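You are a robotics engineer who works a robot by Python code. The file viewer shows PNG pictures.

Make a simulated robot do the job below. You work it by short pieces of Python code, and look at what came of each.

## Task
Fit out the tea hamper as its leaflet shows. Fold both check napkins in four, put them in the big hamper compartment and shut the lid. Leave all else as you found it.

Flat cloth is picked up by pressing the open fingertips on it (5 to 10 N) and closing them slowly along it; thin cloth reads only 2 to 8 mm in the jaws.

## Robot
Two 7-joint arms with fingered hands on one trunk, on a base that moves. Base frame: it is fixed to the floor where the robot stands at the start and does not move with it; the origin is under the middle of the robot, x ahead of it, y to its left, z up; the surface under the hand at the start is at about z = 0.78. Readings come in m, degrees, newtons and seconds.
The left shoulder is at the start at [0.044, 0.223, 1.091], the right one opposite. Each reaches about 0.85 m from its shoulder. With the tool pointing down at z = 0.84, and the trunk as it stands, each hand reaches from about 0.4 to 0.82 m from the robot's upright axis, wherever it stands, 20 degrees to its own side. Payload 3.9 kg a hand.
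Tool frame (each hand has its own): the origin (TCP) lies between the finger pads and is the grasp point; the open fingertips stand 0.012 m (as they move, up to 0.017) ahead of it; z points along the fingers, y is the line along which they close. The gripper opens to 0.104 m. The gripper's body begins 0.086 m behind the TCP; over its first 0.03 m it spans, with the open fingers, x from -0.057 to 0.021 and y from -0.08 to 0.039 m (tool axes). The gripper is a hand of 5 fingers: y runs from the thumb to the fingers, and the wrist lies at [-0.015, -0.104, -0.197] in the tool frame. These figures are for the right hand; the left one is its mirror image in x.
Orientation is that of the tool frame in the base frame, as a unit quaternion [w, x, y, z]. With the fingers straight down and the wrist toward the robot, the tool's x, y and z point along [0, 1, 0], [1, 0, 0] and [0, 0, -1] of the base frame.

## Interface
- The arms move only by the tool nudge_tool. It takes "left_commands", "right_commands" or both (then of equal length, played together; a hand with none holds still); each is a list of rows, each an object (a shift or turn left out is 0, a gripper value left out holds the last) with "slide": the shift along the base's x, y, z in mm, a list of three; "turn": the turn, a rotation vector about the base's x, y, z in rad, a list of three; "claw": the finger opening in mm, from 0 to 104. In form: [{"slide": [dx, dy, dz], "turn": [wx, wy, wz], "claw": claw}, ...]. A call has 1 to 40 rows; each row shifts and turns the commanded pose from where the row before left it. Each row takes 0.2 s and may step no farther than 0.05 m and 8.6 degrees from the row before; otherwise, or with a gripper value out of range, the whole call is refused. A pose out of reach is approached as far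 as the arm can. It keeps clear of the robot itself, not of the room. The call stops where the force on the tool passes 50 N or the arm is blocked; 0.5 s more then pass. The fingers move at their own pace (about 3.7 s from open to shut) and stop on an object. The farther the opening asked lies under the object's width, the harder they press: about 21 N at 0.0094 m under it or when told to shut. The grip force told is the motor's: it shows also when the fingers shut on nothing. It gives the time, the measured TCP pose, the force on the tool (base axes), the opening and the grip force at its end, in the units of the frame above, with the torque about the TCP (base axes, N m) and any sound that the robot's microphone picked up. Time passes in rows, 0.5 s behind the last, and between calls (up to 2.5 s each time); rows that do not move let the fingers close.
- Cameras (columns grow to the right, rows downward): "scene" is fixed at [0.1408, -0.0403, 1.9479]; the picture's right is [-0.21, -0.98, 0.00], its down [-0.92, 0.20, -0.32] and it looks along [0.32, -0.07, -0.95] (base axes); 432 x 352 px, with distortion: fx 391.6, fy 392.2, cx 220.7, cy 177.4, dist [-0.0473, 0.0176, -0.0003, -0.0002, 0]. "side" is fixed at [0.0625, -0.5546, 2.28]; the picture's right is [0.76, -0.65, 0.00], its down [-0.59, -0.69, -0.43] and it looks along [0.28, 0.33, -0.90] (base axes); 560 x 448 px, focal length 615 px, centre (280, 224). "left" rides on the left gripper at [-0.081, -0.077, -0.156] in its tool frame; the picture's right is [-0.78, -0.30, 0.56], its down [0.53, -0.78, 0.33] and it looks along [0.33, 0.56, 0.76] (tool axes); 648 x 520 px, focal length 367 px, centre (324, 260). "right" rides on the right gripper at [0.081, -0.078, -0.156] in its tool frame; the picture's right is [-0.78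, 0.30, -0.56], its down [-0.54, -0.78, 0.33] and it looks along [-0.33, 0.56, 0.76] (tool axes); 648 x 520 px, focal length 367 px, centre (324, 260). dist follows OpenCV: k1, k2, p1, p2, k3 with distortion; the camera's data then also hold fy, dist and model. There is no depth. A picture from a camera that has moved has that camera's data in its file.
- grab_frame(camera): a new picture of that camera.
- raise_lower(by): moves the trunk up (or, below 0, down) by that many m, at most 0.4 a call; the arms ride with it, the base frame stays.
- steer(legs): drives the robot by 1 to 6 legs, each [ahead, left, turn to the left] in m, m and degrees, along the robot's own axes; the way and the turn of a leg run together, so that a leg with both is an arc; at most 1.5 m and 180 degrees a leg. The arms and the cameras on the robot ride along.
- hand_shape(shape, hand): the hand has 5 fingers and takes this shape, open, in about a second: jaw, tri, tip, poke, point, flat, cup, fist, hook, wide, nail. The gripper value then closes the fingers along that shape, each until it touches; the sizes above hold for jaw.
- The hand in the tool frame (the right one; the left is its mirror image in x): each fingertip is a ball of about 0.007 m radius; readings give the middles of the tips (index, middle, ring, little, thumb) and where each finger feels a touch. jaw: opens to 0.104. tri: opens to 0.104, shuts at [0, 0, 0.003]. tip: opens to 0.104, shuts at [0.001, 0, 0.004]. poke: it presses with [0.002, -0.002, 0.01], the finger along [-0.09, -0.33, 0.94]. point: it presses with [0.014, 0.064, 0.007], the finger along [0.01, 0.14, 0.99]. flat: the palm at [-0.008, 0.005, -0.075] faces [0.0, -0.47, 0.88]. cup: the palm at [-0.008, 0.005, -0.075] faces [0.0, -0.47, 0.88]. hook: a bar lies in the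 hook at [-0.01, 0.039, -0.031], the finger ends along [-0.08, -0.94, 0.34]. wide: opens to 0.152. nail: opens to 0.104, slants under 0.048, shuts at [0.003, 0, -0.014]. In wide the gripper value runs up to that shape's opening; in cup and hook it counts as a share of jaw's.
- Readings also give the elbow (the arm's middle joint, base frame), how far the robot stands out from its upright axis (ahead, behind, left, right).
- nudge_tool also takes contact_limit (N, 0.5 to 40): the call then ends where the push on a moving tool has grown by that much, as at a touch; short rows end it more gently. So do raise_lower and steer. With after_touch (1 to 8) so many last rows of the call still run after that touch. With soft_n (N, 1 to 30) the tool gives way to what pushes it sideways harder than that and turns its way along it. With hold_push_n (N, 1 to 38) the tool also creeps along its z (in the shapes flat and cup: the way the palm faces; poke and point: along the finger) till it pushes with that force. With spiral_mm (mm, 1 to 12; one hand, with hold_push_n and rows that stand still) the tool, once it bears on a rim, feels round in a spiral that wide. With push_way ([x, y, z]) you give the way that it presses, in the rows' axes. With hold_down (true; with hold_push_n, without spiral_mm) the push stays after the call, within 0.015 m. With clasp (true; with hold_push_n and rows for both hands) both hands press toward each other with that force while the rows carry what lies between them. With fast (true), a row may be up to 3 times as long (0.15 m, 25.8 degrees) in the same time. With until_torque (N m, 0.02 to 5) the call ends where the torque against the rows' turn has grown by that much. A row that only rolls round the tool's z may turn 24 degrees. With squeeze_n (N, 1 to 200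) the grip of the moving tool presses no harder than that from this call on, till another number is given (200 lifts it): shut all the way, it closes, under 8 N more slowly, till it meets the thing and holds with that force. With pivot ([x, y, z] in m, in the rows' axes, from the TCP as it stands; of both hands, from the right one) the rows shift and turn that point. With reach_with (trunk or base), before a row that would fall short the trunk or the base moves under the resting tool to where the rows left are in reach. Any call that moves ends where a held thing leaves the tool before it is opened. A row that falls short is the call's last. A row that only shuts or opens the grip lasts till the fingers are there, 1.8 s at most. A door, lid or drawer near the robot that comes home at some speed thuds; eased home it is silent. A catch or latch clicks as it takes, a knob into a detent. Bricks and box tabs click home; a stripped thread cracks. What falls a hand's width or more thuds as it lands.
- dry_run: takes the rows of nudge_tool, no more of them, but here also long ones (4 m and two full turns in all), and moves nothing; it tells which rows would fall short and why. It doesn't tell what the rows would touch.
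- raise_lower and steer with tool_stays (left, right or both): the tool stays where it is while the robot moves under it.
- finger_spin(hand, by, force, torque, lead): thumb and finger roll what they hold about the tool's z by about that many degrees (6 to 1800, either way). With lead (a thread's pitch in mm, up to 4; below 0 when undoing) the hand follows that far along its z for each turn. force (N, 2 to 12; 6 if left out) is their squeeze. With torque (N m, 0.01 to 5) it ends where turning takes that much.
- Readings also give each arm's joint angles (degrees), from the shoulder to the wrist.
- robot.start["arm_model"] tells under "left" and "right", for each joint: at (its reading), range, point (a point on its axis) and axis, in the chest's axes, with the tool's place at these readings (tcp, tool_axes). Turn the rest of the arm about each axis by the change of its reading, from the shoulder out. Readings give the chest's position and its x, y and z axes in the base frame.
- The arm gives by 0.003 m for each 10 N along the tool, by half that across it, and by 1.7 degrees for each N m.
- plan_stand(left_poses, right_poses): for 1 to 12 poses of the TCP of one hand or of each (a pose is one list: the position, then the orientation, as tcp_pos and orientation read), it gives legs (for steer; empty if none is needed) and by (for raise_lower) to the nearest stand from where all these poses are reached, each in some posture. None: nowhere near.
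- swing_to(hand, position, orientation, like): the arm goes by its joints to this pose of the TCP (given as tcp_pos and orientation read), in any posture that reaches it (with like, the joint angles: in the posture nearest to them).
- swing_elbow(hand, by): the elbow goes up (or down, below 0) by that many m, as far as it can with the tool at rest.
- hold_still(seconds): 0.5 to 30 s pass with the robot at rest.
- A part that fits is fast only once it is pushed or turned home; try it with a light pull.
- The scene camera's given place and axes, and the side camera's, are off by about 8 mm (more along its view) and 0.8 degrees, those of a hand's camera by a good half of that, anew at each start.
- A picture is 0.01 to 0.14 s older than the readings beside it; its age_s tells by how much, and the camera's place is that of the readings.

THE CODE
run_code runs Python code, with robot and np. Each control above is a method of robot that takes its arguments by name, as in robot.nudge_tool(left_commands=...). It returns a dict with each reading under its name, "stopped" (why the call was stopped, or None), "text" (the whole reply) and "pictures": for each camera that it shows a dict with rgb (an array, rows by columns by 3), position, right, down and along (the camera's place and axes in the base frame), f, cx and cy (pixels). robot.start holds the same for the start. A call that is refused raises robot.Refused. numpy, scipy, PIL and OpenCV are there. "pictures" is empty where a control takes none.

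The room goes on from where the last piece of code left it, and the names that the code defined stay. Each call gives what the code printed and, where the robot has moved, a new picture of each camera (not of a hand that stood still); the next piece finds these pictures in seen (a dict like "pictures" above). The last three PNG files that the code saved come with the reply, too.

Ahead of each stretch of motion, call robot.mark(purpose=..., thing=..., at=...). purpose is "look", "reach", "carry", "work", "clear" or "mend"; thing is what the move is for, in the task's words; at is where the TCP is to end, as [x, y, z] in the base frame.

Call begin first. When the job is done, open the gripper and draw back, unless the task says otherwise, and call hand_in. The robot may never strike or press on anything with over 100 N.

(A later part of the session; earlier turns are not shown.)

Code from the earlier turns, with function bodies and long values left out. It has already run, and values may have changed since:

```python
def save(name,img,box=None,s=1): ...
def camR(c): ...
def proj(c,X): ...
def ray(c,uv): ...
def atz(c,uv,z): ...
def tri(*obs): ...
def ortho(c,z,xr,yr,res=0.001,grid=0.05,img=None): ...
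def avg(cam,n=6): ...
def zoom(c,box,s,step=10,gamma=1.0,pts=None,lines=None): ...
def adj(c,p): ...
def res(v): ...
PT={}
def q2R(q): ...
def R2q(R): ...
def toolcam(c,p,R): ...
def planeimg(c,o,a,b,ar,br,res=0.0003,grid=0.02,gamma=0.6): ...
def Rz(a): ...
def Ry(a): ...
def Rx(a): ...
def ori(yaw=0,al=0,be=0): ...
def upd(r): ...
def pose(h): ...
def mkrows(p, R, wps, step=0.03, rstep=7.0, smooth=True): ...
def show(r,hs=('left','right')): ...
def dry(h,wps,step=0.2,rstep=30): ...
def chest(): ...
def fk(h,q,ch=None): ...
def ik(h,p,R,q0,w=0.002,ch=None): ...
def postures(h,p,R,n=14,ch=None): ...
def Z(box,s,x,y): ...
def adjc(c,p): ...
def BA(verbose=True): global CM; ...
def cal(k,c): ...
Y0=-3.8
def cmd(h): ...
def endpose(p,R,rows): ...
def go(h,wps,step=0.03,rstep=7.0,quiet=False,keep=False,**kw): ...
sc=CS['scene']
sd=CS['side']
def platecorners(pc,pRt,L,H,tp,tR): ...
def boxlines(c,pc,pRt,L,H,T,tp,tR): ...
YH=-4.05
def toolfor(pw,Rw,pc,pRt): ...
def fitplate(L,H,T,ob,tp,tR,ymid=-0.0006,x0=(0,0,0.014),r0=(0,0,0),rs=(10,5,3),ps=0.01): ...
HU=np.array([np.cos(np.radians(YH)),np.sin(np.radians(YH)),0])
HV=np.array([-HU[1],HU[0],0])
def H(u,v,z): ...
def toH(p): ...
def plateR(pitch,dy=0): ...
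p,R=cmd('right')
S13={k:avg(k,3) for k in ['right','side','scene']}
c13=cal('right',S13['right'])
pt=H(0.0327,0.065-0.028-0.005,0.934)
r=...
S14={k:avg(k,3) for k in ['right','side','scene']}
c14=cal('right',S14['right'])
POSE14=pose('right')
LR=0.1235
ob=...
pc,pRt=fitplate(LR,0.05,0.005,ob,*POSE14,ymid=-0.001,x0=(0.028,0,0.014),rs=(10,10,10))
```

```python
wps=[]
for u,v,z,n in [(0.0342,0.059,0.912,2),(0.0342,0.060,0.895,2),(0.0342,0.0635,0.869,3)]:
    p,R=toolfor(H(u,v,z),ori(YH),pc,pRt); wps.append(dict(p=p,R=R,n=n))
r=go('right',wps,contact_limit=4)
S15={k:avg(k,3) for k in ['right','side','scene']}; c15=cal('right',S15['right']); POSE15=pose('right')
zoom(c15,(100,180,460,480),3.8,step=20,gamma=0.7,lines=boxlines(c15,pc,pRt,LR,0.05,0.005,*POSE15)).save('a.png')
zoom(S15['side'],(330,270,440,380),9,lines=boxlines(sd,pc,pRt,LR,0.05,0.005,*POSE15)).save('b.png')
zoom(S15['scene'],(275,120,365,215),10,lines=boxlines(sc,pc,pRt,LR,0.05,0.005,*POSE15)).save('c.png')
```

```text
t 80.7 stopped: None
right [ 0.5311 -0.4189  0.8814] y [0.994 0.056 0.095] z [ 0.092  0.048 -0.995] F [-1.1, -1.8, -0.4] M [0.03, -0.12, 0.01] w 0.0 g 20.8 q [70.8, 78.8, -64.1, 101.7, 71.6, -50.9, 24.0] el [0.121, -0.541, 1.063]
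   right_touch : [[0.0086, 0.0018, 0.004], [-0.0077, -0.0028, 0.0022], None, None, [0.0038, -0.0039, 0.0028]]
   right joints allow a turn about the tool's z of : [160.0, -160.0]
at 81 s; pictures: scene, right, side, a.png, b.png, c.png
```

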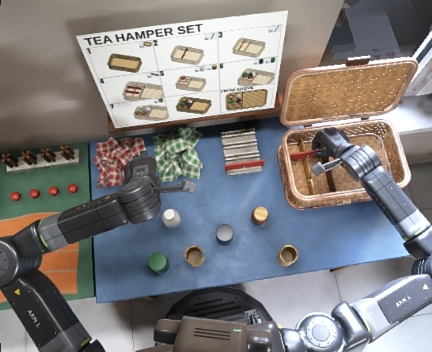

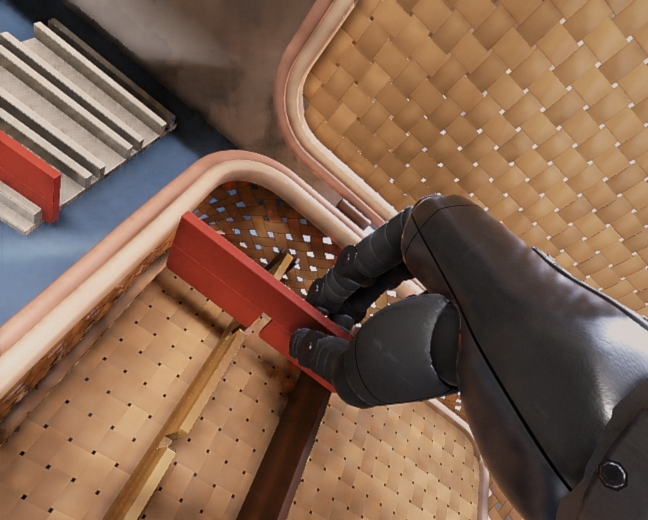

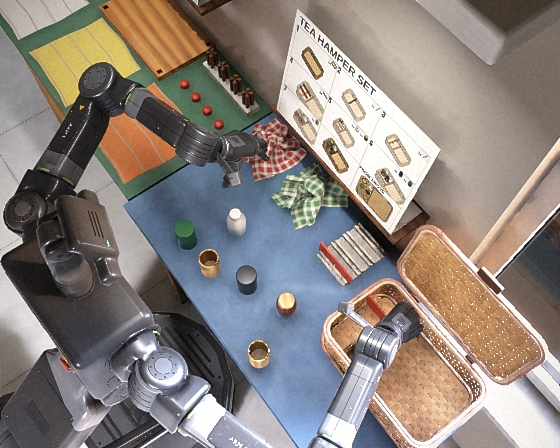

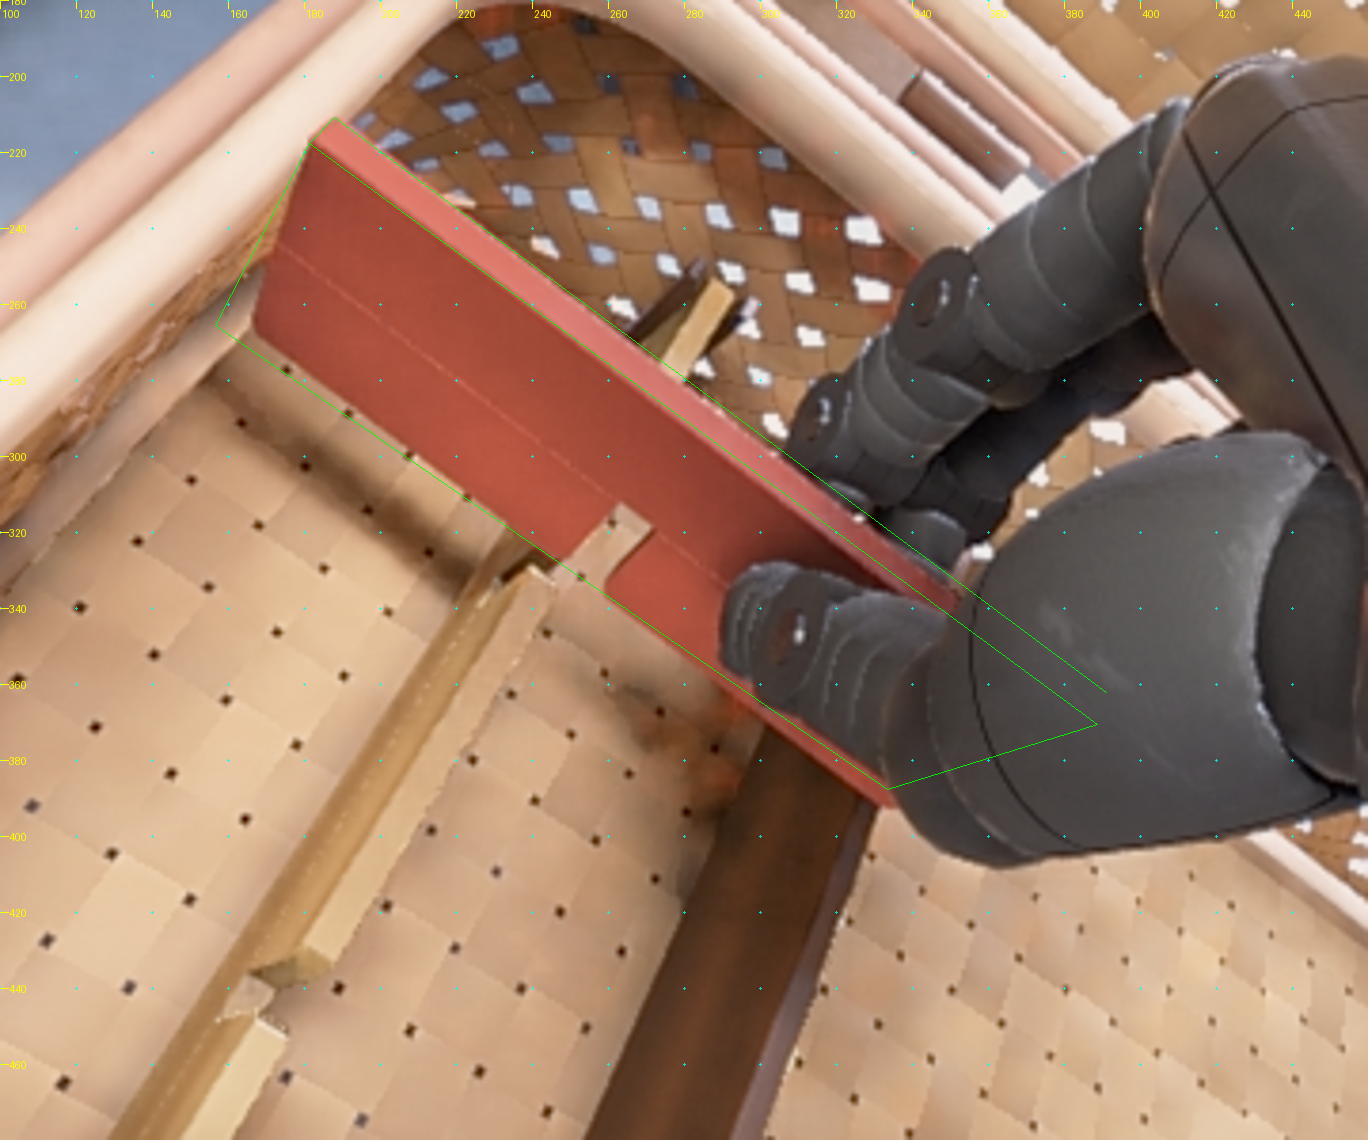

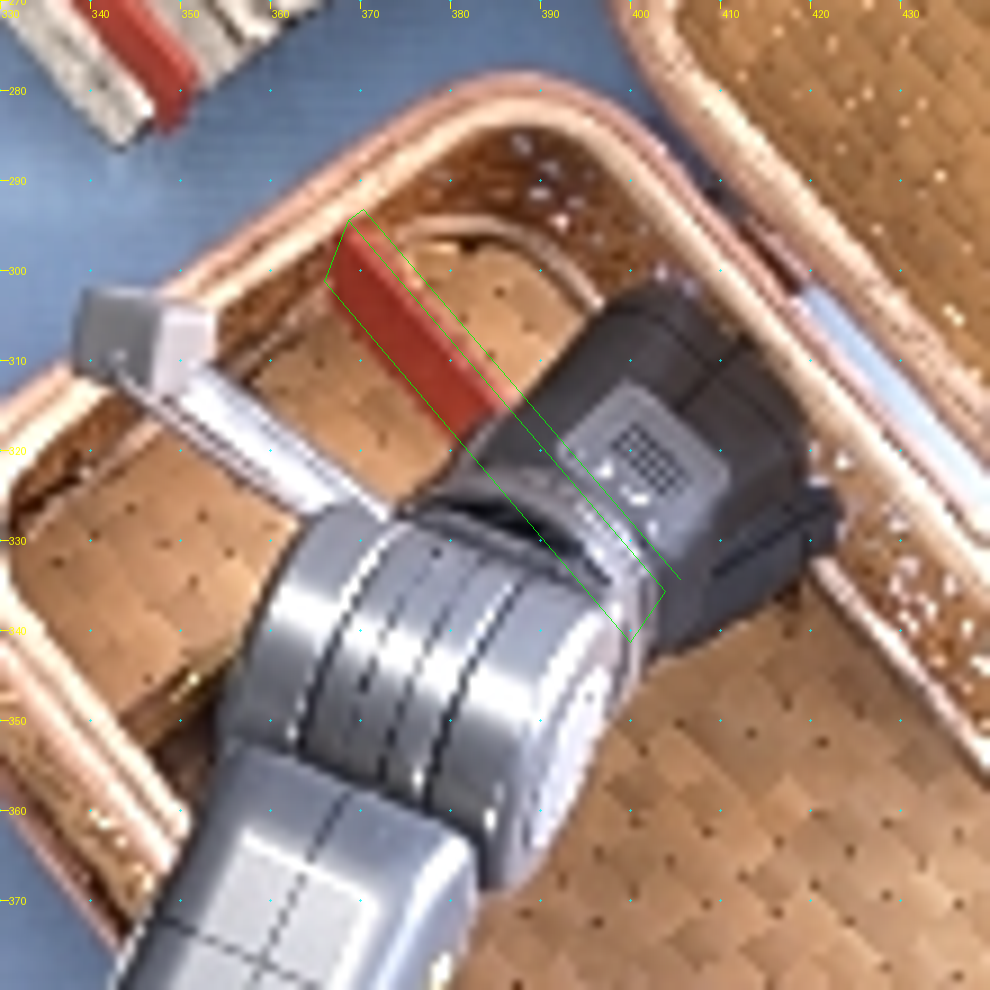

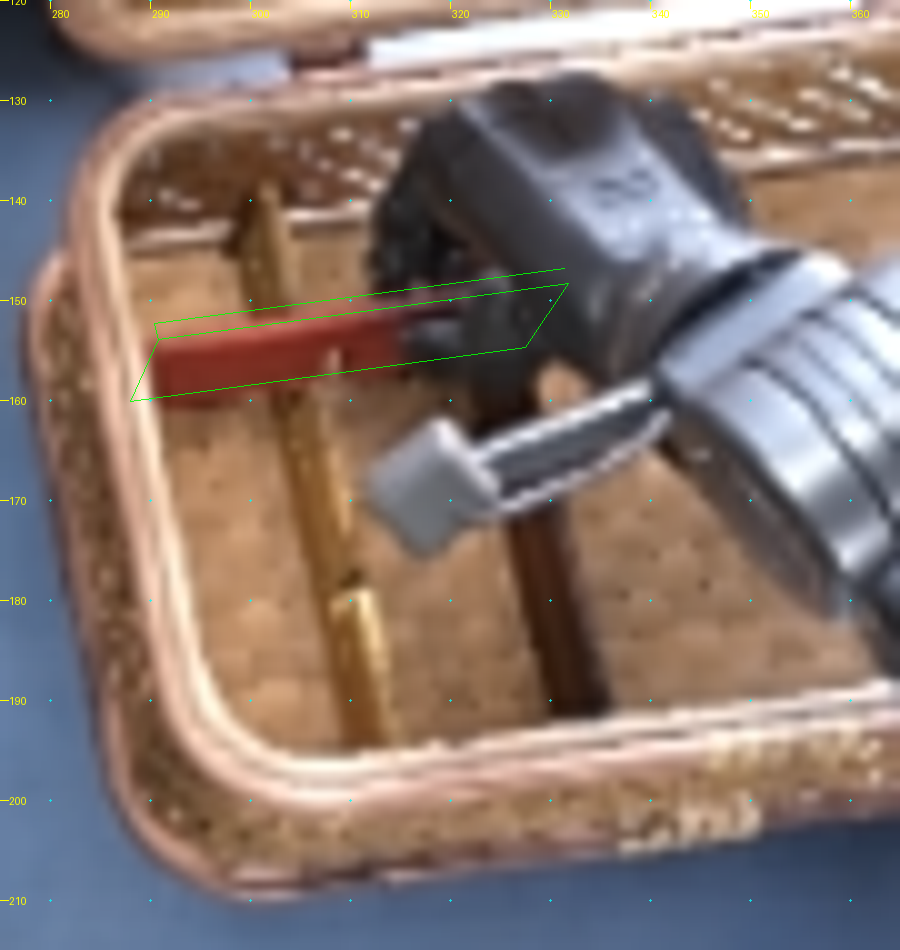

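```python
ob=[(c15,(1,0,-1),(184.2,213.7),0.8),(c15,(1,-1,1),(165.3,267.1),0.8),(c15,(0,-1,0),(267.4,315.3),1.0),(c15,(-1,-1,1),(334.2,393.2),1.5),
(sc,(1,0,-1),(290,153.6),0.8),(sd,(1,0,-1),(368.6,294),0.8),(sd,(1,-1,1),(366.4,302),0.8)]
pc,pRt=fitplate(LR,0.05,0.005,ob,*POSE15,ymid=-0.002,x0=(0.024,0,0.014),rs=(10,10,10))
print([toH(x).round(4) for x in platecorners(pc,pRt,LR,0.05,*POSE15)])
print('notch front',toH(atz(c15,(100+295/3.8,180+997/3.8),0.836)),'rear notch near edge',toH(atz(c15,(100+541/3.8,180+577/3.8),0.836)), 'front notch far edge',toH(atz(c15,(100+317/3.8,180+960/3.8),0.836)),'near edge',toH(atz(c15,(100+272/3.8,180+1028/3.8),0.836)))
print('dark top',toH(atz(c15,(100+862/3.8,180+830/3.8),0.836)),toH(atz(c15,(100+742/3.8,180+1135/3.8),0.836)))
zoom(c15,(150,190,360,410),6,step=20,gamma=0.7,lines=boxlines(c15,pc,pRt,LR,0.05,0.005,*POSE15)).save('a.png')
```

```text
centre(tool) [0.0239 0.0025 0.0169] rot [ 4.14 -7.97 11.42] res [-0.7  0.4 -1.2 -0.8  0.7  1.6  1.   0.3 -1.  -1.3  2.2 -1.1  2.3 -0.6 -0.6]
[array([0.038 , 0.1268, 0.8855]), array([0.039 , 0.1225, 0.8357]), array([ 0.0296, -0.0002,  0.8461]), array([0.0286, 0.0041, 0.8959])]
notch front [-0.0334  0.0645  0.836 ] rear notch near edge [0.0306 0.0657 0.836 ] front notch far edge [-0.0287  0.0646  0.836 ] near edge [-0.0374  0.065   0.836 ]
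dark top [ 0.0262 -0.0008  0.836 ] [-0.0208  0.0004  0.836 ]
at 81 s; pictures: a.png
```

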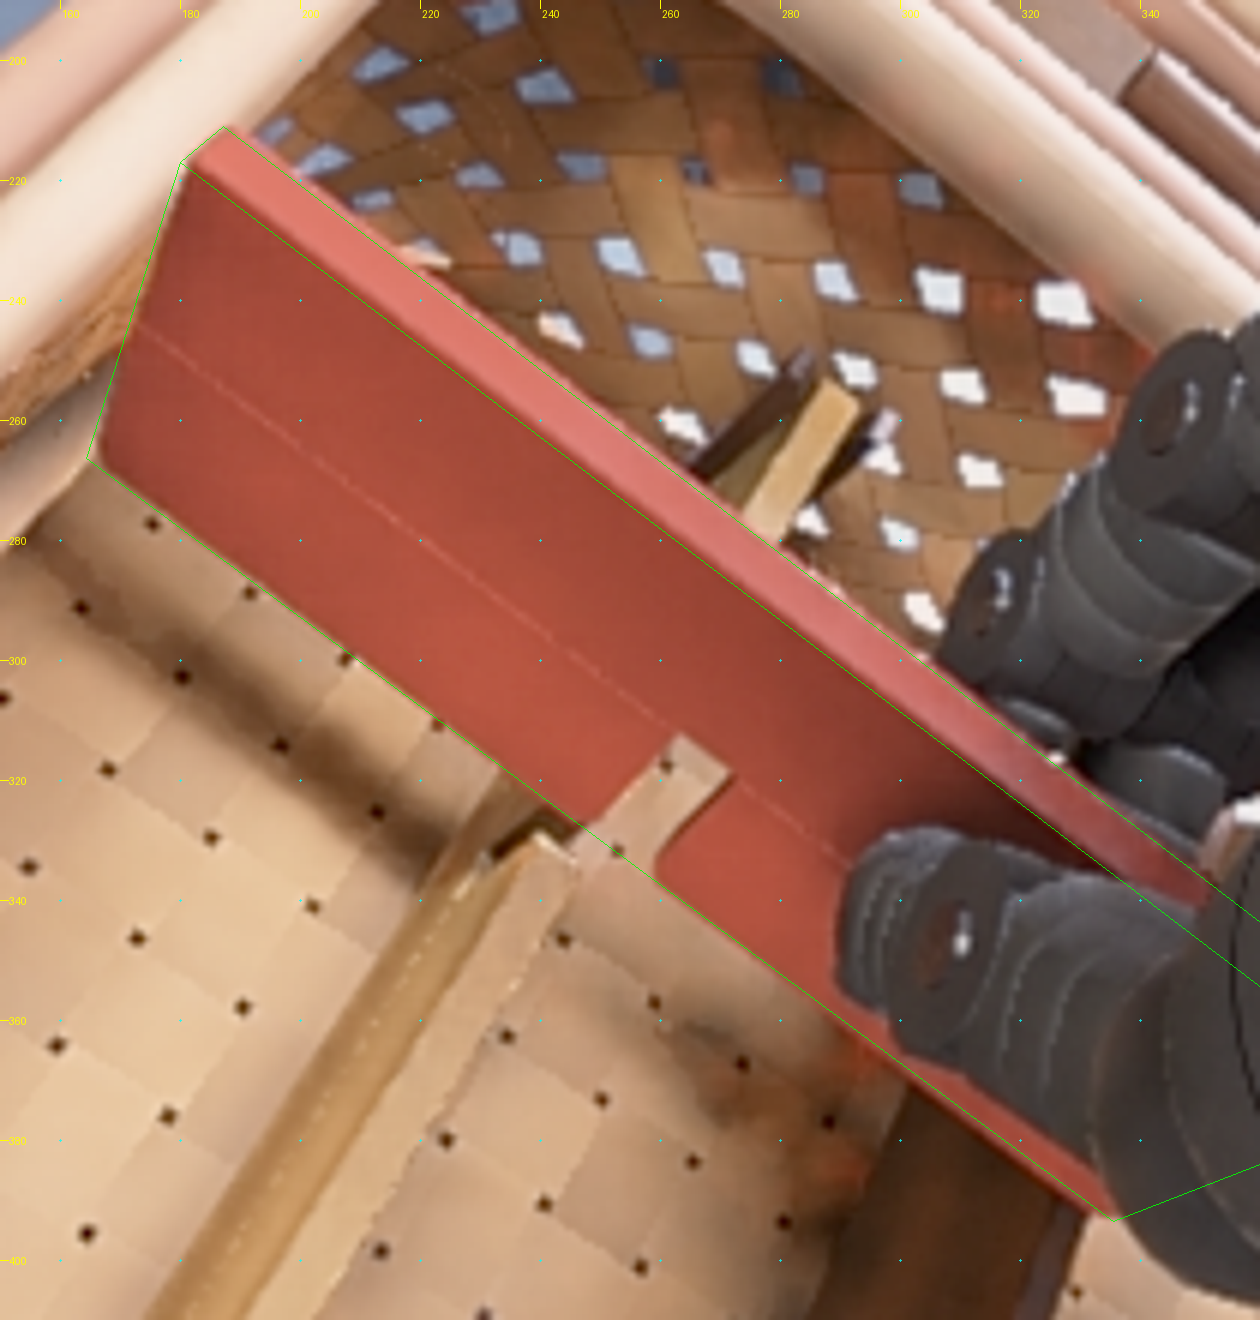

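```python
wps=[]
for u,v,z,n in [(0.0345,0.0643,0.866,3),(0.0345,0.0643,0.848,4)]:
    p,R=toolfor(H(u,v,z),ori(YH),pc,pRt); wps.append(dict(p=p,R=R,n=n))
r=go('right',wps,contact_limit=4)
S16={k:avg(k,2) for k in ['right']}; c16=cal('right',S16['right']); POSE16=pose('right')
print([toH(x).round(4) for x in platecorners(pc,pRt,LR,0.05,*POSE16)])
zoom(c16,(130,170,380,430),5,step=20,gamma=0.7,lines=boxlines(c16,pc,pRt,LR,0.05,0.005,*POSE16)).save('a.png')
```

```text
t 82.6 stopped: None
right [ 0.5329 -0.4187  0.8613] y [0.988 0.122 0.089] z [ 0.071  0.142 -0.987] F [-0.4, 0.2, -0.8] M [0.03, -0.11, -0.03] w 0.0005 g 20.8 q [67.9, 78.4, -64.0, 96.3, 83.5, -45.5, 12.0] el [0.121, -0.54, 1.058]
   right_touch : [[0.0076, 0.0028, 0.0037], [-0.0092, -0.0013, 0.0034], None, None, [0.0031, -0.0026, 0.0022]]
   right joints allow a turn about the tool's z of : [180.0, -120.0]
[array([0.0333, 0.1266, 0.873 ]), array([0.0335, 0.1267, 0.823 ]), array([0.0335, 0.0032, 0.8228]), array([0.0333, 0.0031, 0.8728])]
at 83 s; pictures: scene, right, side, a.png
```

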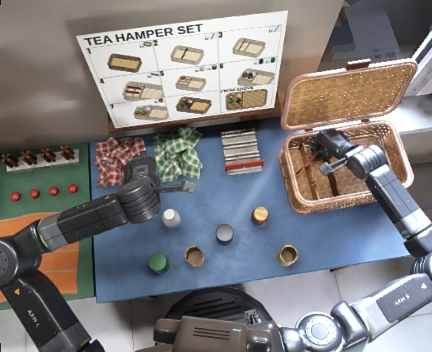

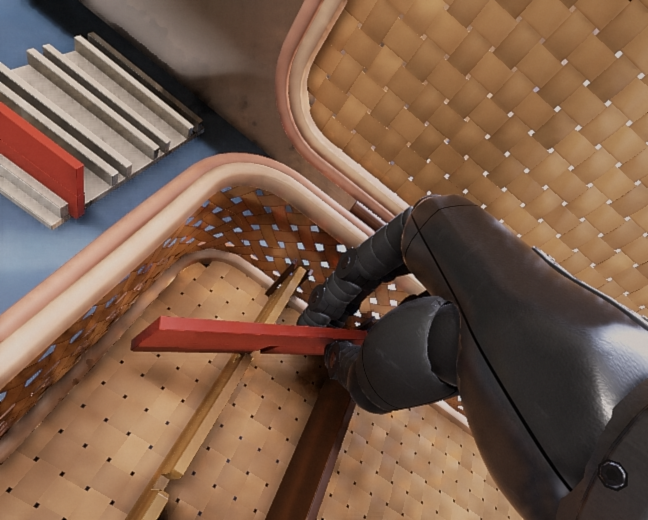

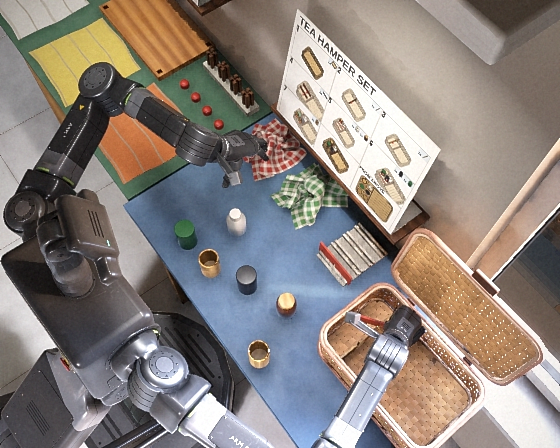

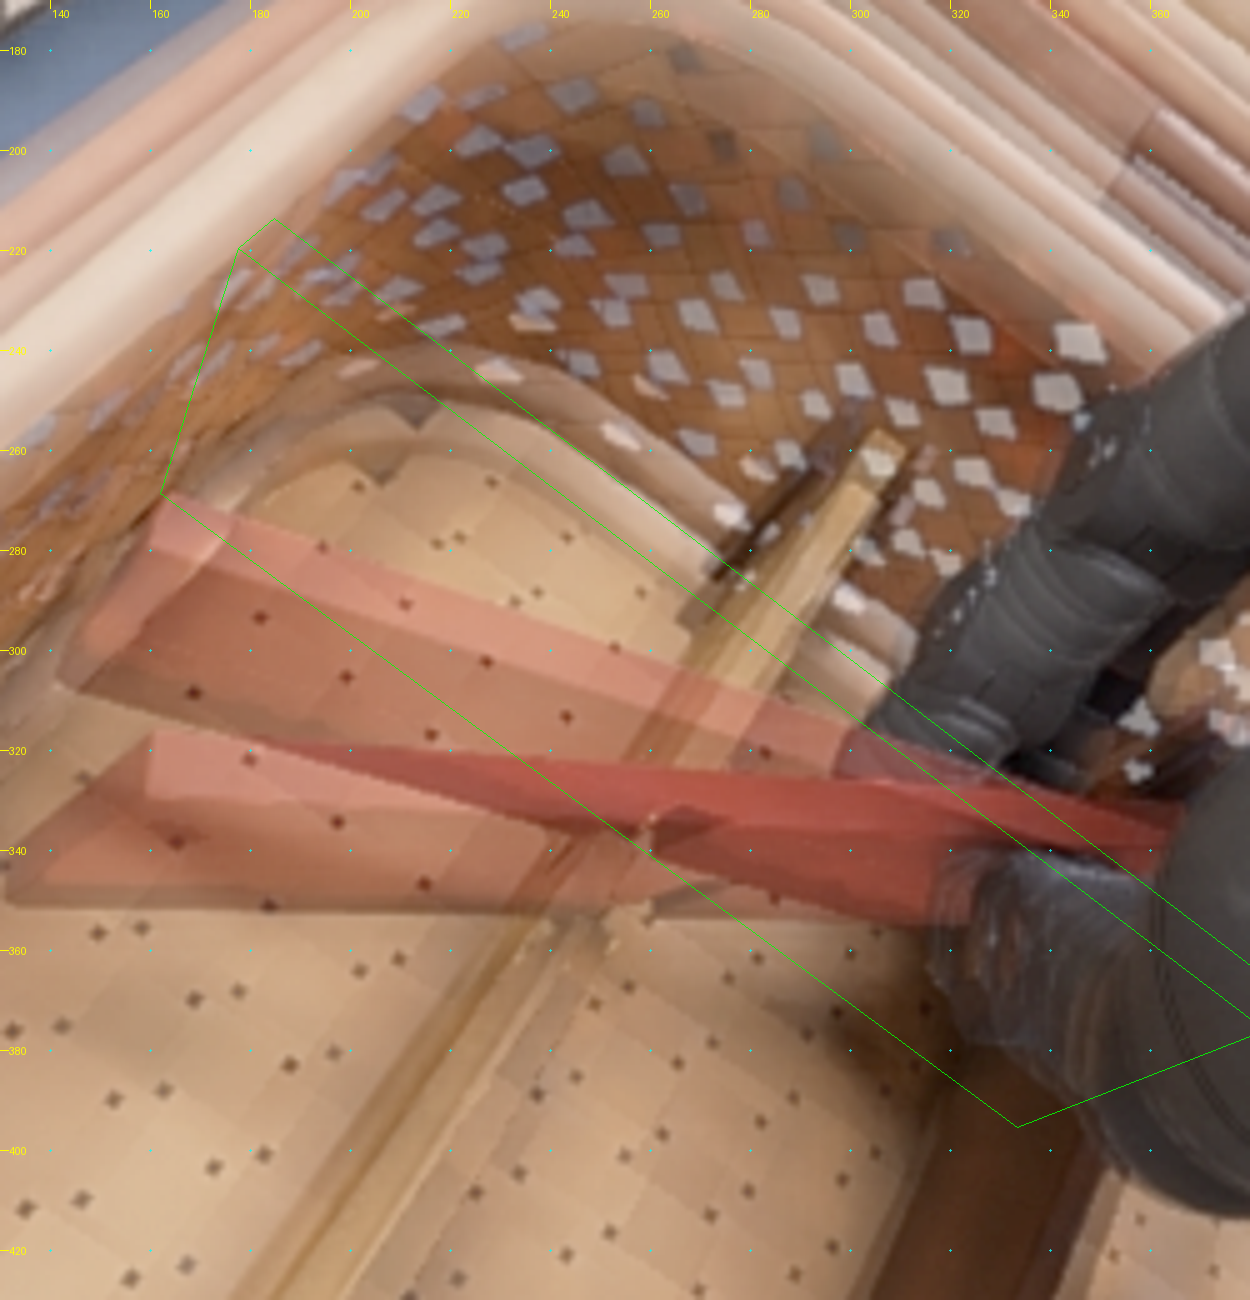

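```python
r=robot.grab_frame(camera='right'); print(r['text'])
S17={k:avg(k,2) for k in ['right','side','scene']}; c17=cal('right',S17['right'])
zoom(c17,(100,170,460,500),3.6,step=20,gamma=0.6).save('a.png')
zoom(S17['side'],(300,220,560,448),5).save('b.png')
zoom(S17['scene'],(265,50,432,225),7).save('c.png')
```

```text
taken
at 83 s; pictures: a.png, b.png, c.png
```

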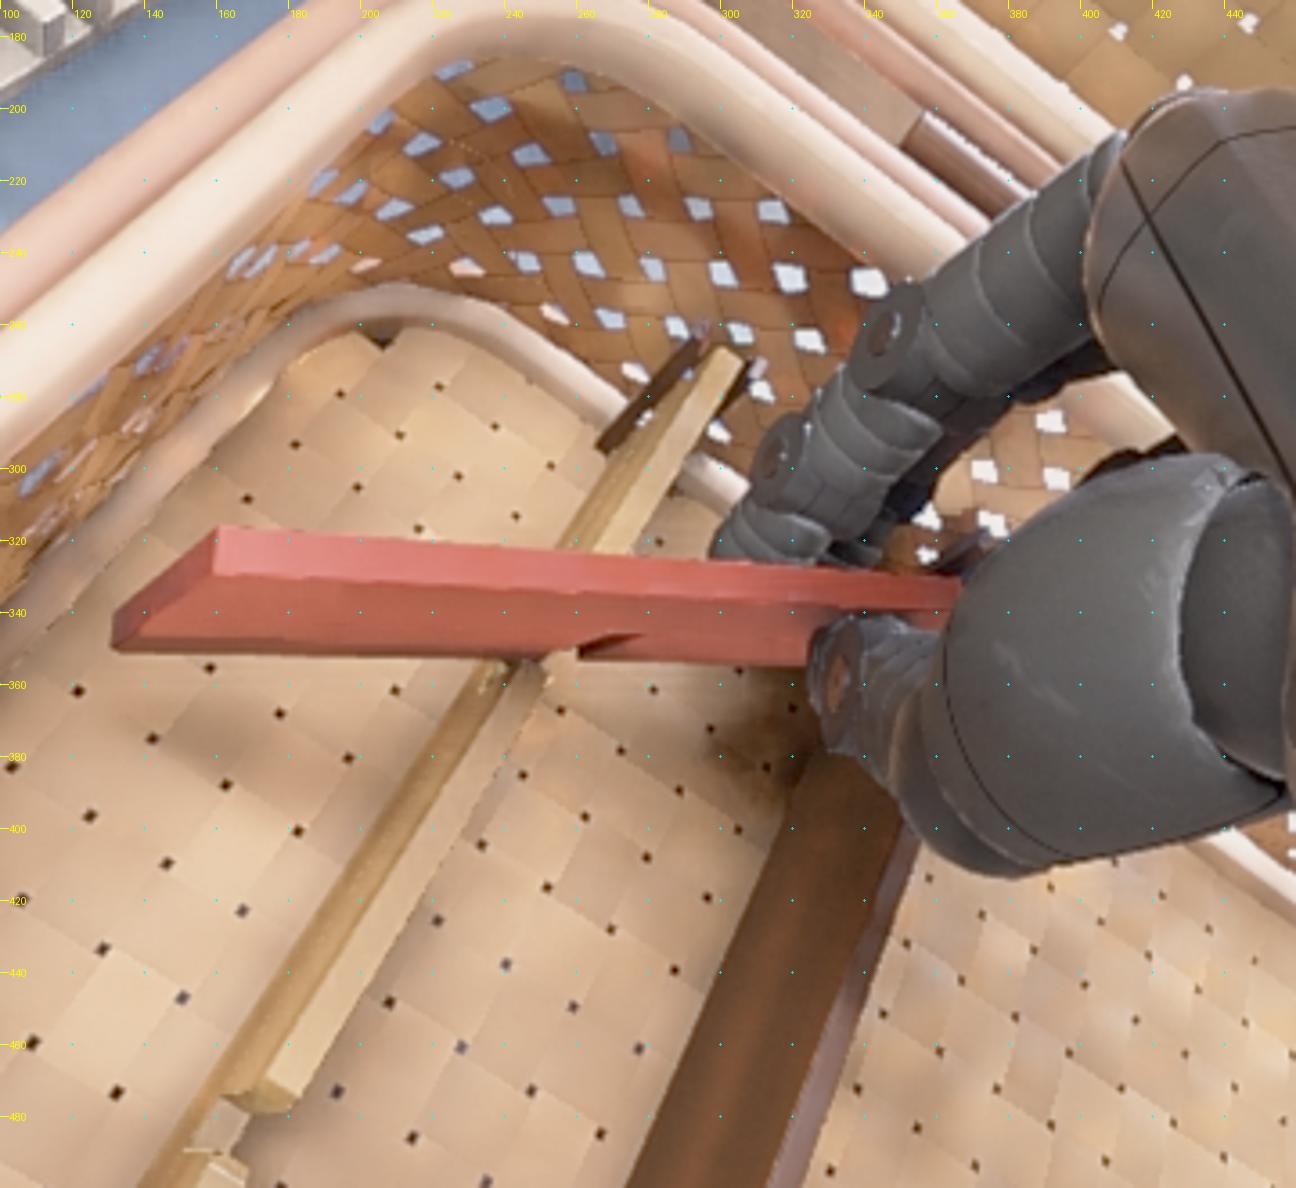

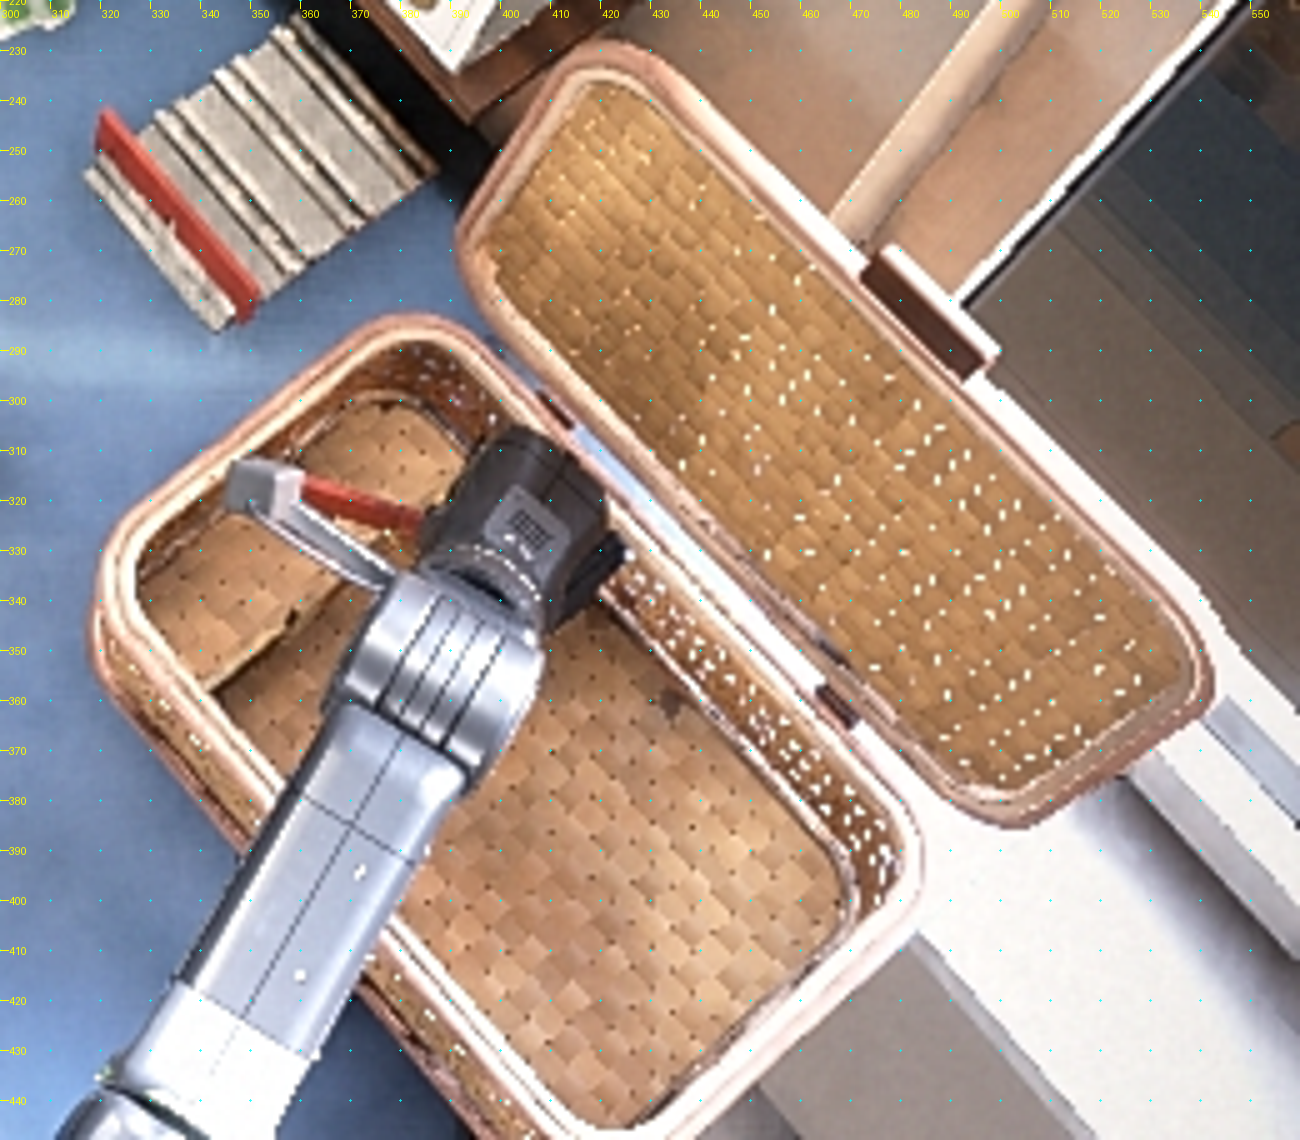

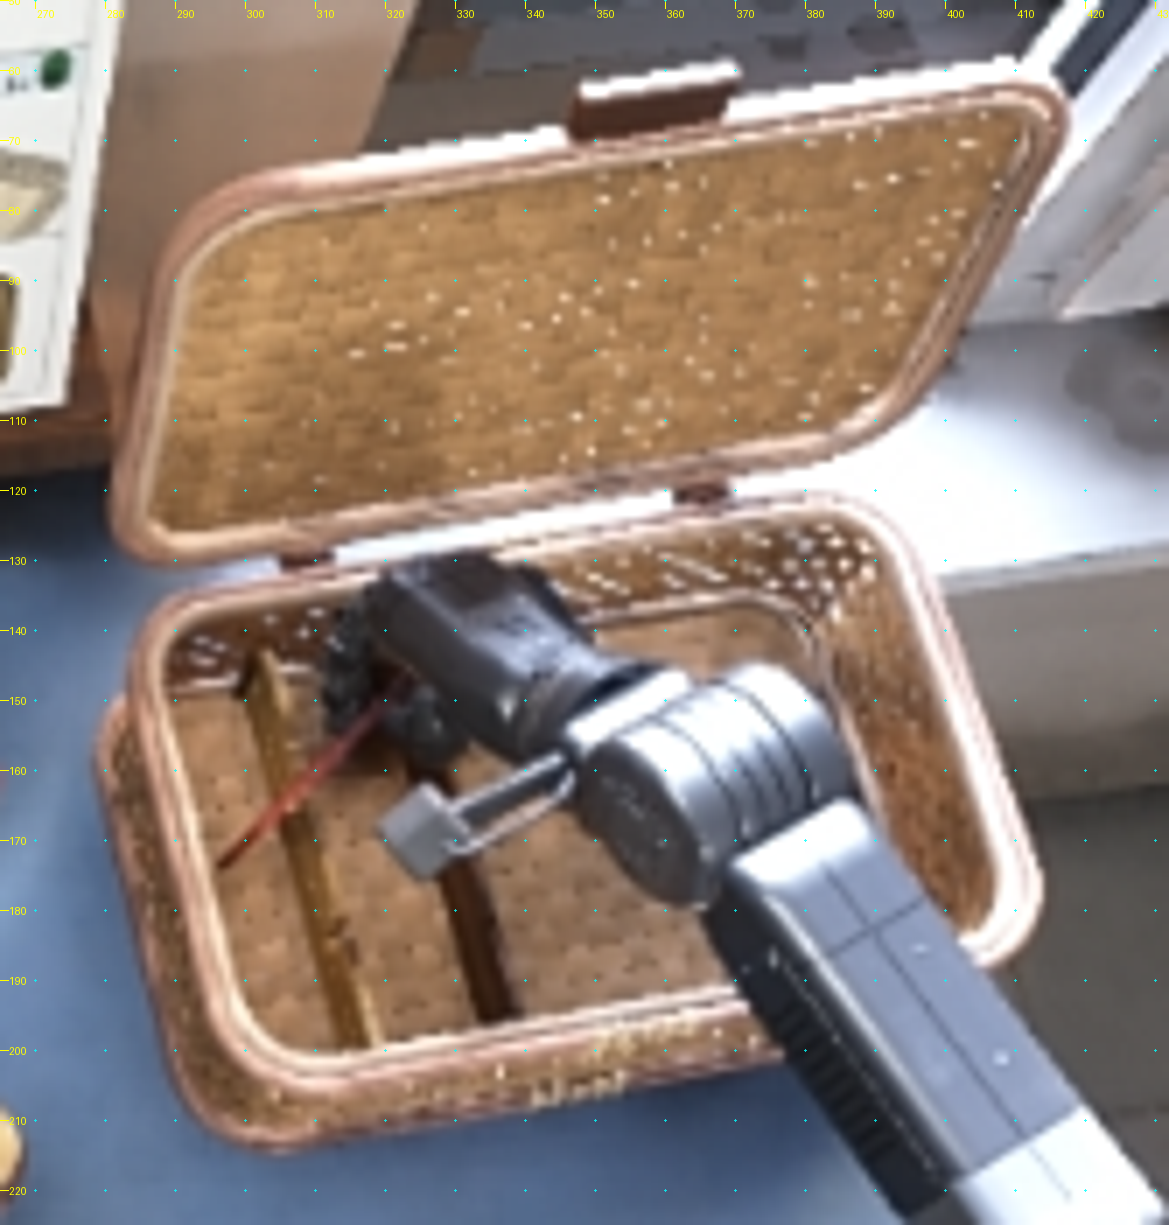

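```python
r=upd(robot.hold_still(seconds=0.5)); show(r,('right',)); print(r['right_fingertips'])
S17={k:avg(k,2) for k in ['right','side','scene']}; c17=cal('right',S17['right']); POSE17=pose('right')
zoom(c17,(100,240,400,500),4.5,step=20,gamma=0.6).save('a.png')
```

```text
t 83.7 stopped: None
right [ 0.5332 -0.4192  0.8623] y [0.988 0.122 0.09 ] z [ 0.073  0.143 -0.987] F [0.9, -0.1, 0.9] M [0.06, -0.14, -0.09] w 0.0 g 21.2 q [67.9, 78.5, -64.0, 96.3, 83.4, -45.4, 12.2] el [0.121, -0.54, 1.058]
   left_mean force : [0.33, -0.1, 0.47]
   right_mean force : [0.93, -0.1, 1.13]
   right_touch : [[0.0059, -0.0019, 0.002], [-0.0069, 0.0037, 0.0049], None, None, [-0.0089, -0.0004, -0.0004]]
[[0.0081, 0.0024, 0.002], [-0.0049, 0.0078, 0.0041], [-0.0253, -0.0037, -0.0656], [-0.0377, -0.0051, -0.0706], [-0.0111, -0.0045, 0.0001]]
at 84 s; pictures: scene, side, a.png
```

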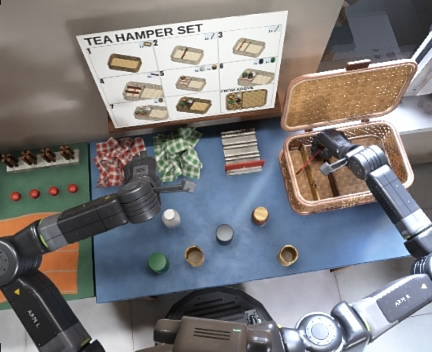

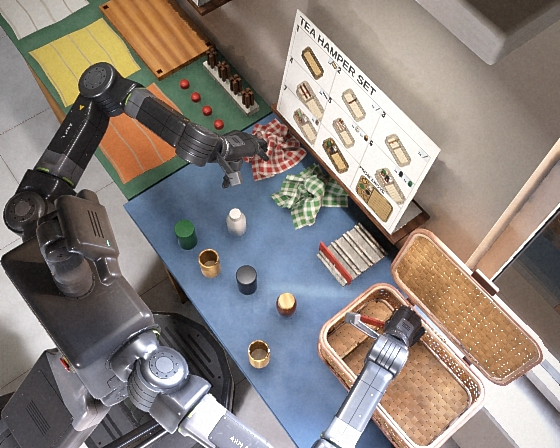

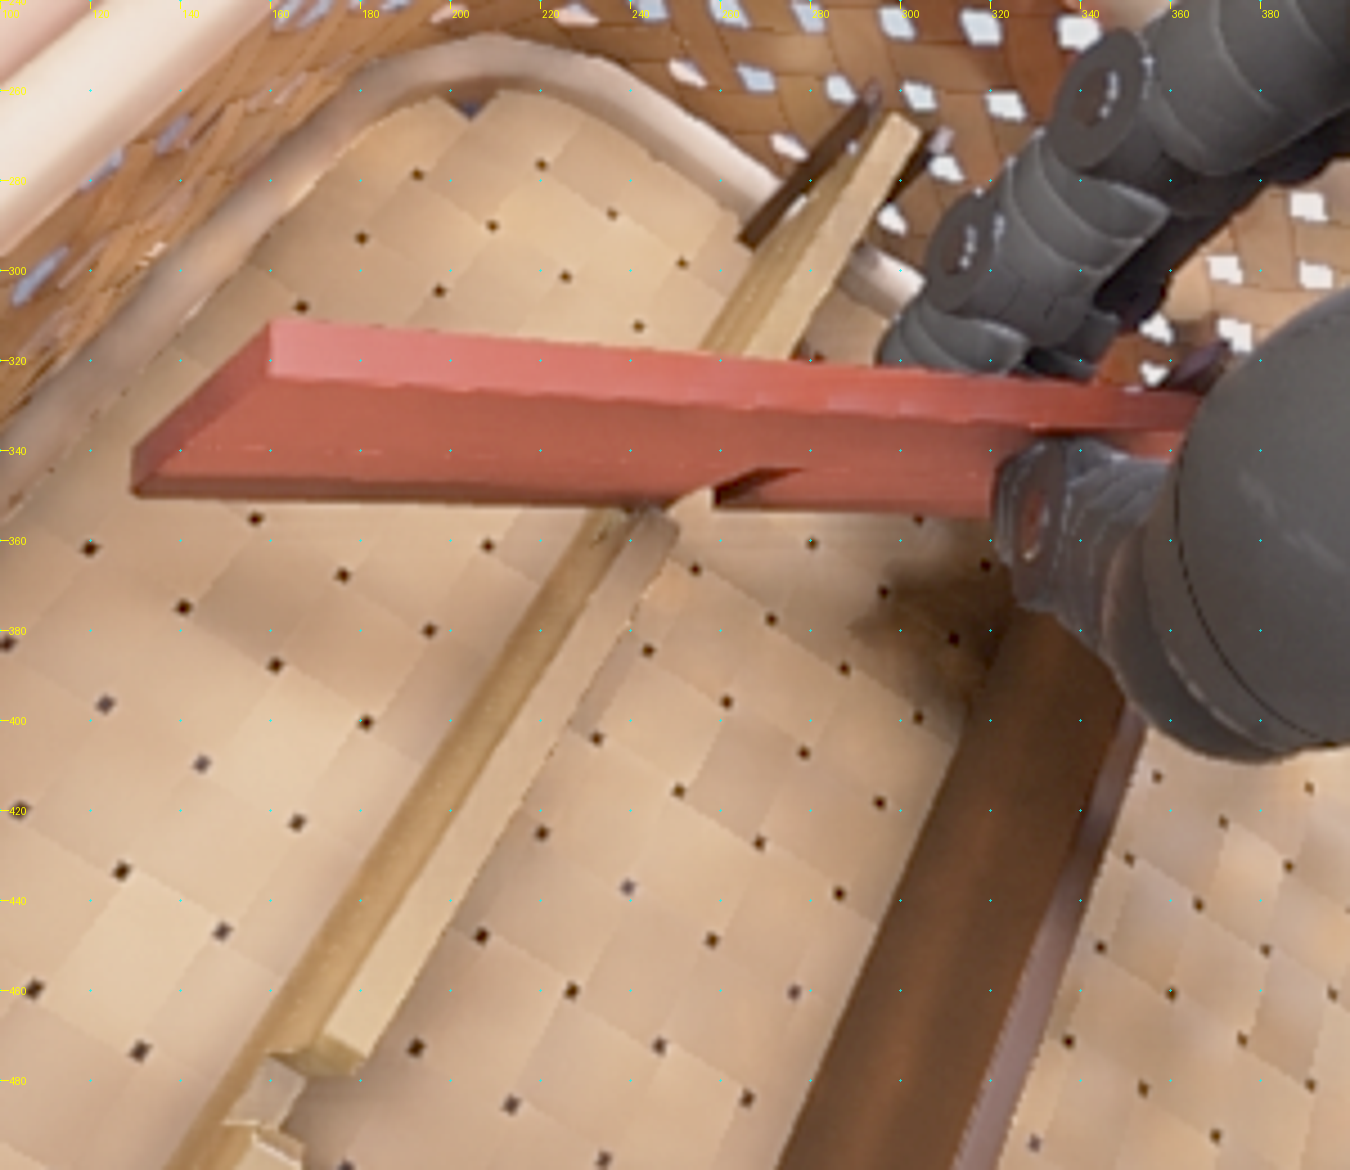

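```python
a=atz(c17,(301,267.3),0.836);b=atz(c17,(176,472.2),0.836);d=atz(c17,(247,356),0.836)
print(a,b,d,toH(a),toH(b),toH(d),np.degrees(np.arctan2(*(a-b)[[1,0]])))
print('dark',toH(atz(c17,(100+1133/4.5,240+730/4.5),0.836)),toH(atz(c17,(100+968/4.5,240+1165/4.5),0.836)))
ob=[(c17,(1,0,-1),(160,317.3),0.8),(c17,(1,-1,1),(129.6,350.2),0.8),(c17,(0,-1,0),(273.5,344.3),1.5),(sc,(1,0,-1),(296.3,173.5),0.8)]
pc,pRt=fitplate(LR,0.05,0.005,ob,*POSE17,ymid=-0.002,x0=(0.02,-0.008,0.014),r0=(4,-5,-24),rs=(10,10,5))
print([toH(x).round(4) for x in platecorners(pc,pRt,LR,0.05,*POSE17)])
zoom(c17,(100,240,400,500),4.5,step=20,gamma=0.6,lines=boxlines(c17,pc,pRt,LR,0.05,0.005,*POSE17)).save('a.png')
```

```text
[ 0.5816 -0.3971  0.836 ] [ 0.4544 -0.3942  0.836 ] [ 0.5129 -0.3956  0.836 ] [0.0818 0.0637 0.836 ] [-0.0453  0.0577  0.836 ] [0.0132 0.0604 0.836 ] -1.3276436041542337
dark [ 0.0274 -0.0038  0.836 ] [-0.0236 -0.0049  0.836 ]
centre(tool) [ 0.0166 -0.0098  0.0187] rot [  3.52   1.85 -23.89] res [-1.2  0.   0.9 -0.1 -1.5  1.2  5.6 -6.6 -0.7]
[array([-0.0125,  0.101 ,  0.8778]), array([-0.0128,  0.1086,  0.8284]), array([0.0591, 0.0095, 0.8126]), array([0.0594, 0.0018, 0.862 ])]
at 84 s; pictures: a.png
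```

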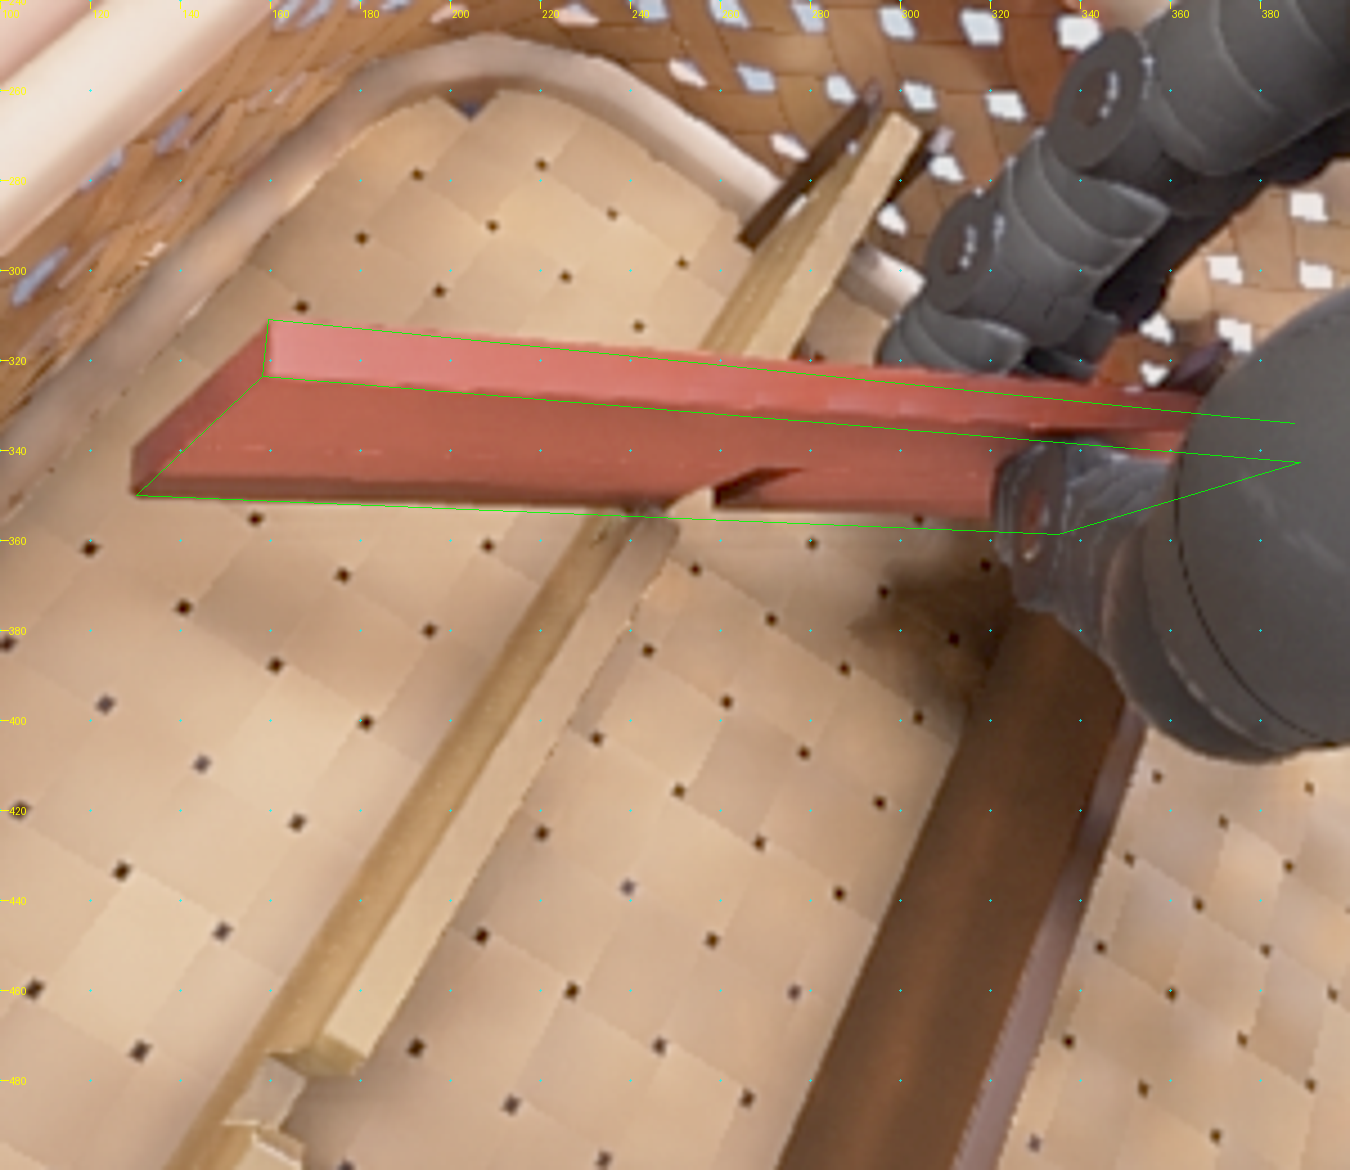

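```python
robot.mark(purpose='mend',thing='red divider',at=pose('right')[0].tolist())
r=go('right',[dict(claw=0,n=1),dict(n=2)],squeeze_n=8); print(r['right_fingertips'])
S18={k:avg(k,1) for k in ['right','side','scene']}; c18=cal('right',S18['right']); POSE18=pose('right')
zoom(c18,(100,180,400,500),4,step=20,gamma=0.6).save('a.png')
```

```text
t 84.8 stopped: None
right [ 0.5329 -0.4193  0.8617] y [0.988 0.122 0.09 ] z [ 0.073  0.14  -0.987] F [-0.4, -0.4, -0.4] M [-0.01, -0.05, -0.01] w 0.0006 g 8.0 q [67.9, 78.5, -64.0, 96.3, 83.5, -45.5, 12.0] el [0.121, -0.54, 1.058]
   left_mean force : [0.33, -0.12, 0.47]
   right_mean force : [-0.31, -0.2, -0.19]
   right_touch : [[0.0092, 0.0009, 0.0028], [-0.0088, 0.0004, 0.0029], None, None, [0.0009, -0.0048, 0.0033]]
   right joints allow a turn about the tool's z of : [180.0, -120.0]
[[0.0087, 0.0061, 0.0037], [-0.0088, 0.0047, 0.0031], [-0.0253, -0.0037, -0.0656], [-0.0377, -0.0051, -0.0706], [0.0012, -0.0093, 0.0024]]
at 85 s; pictures: scene, side, a.png
```

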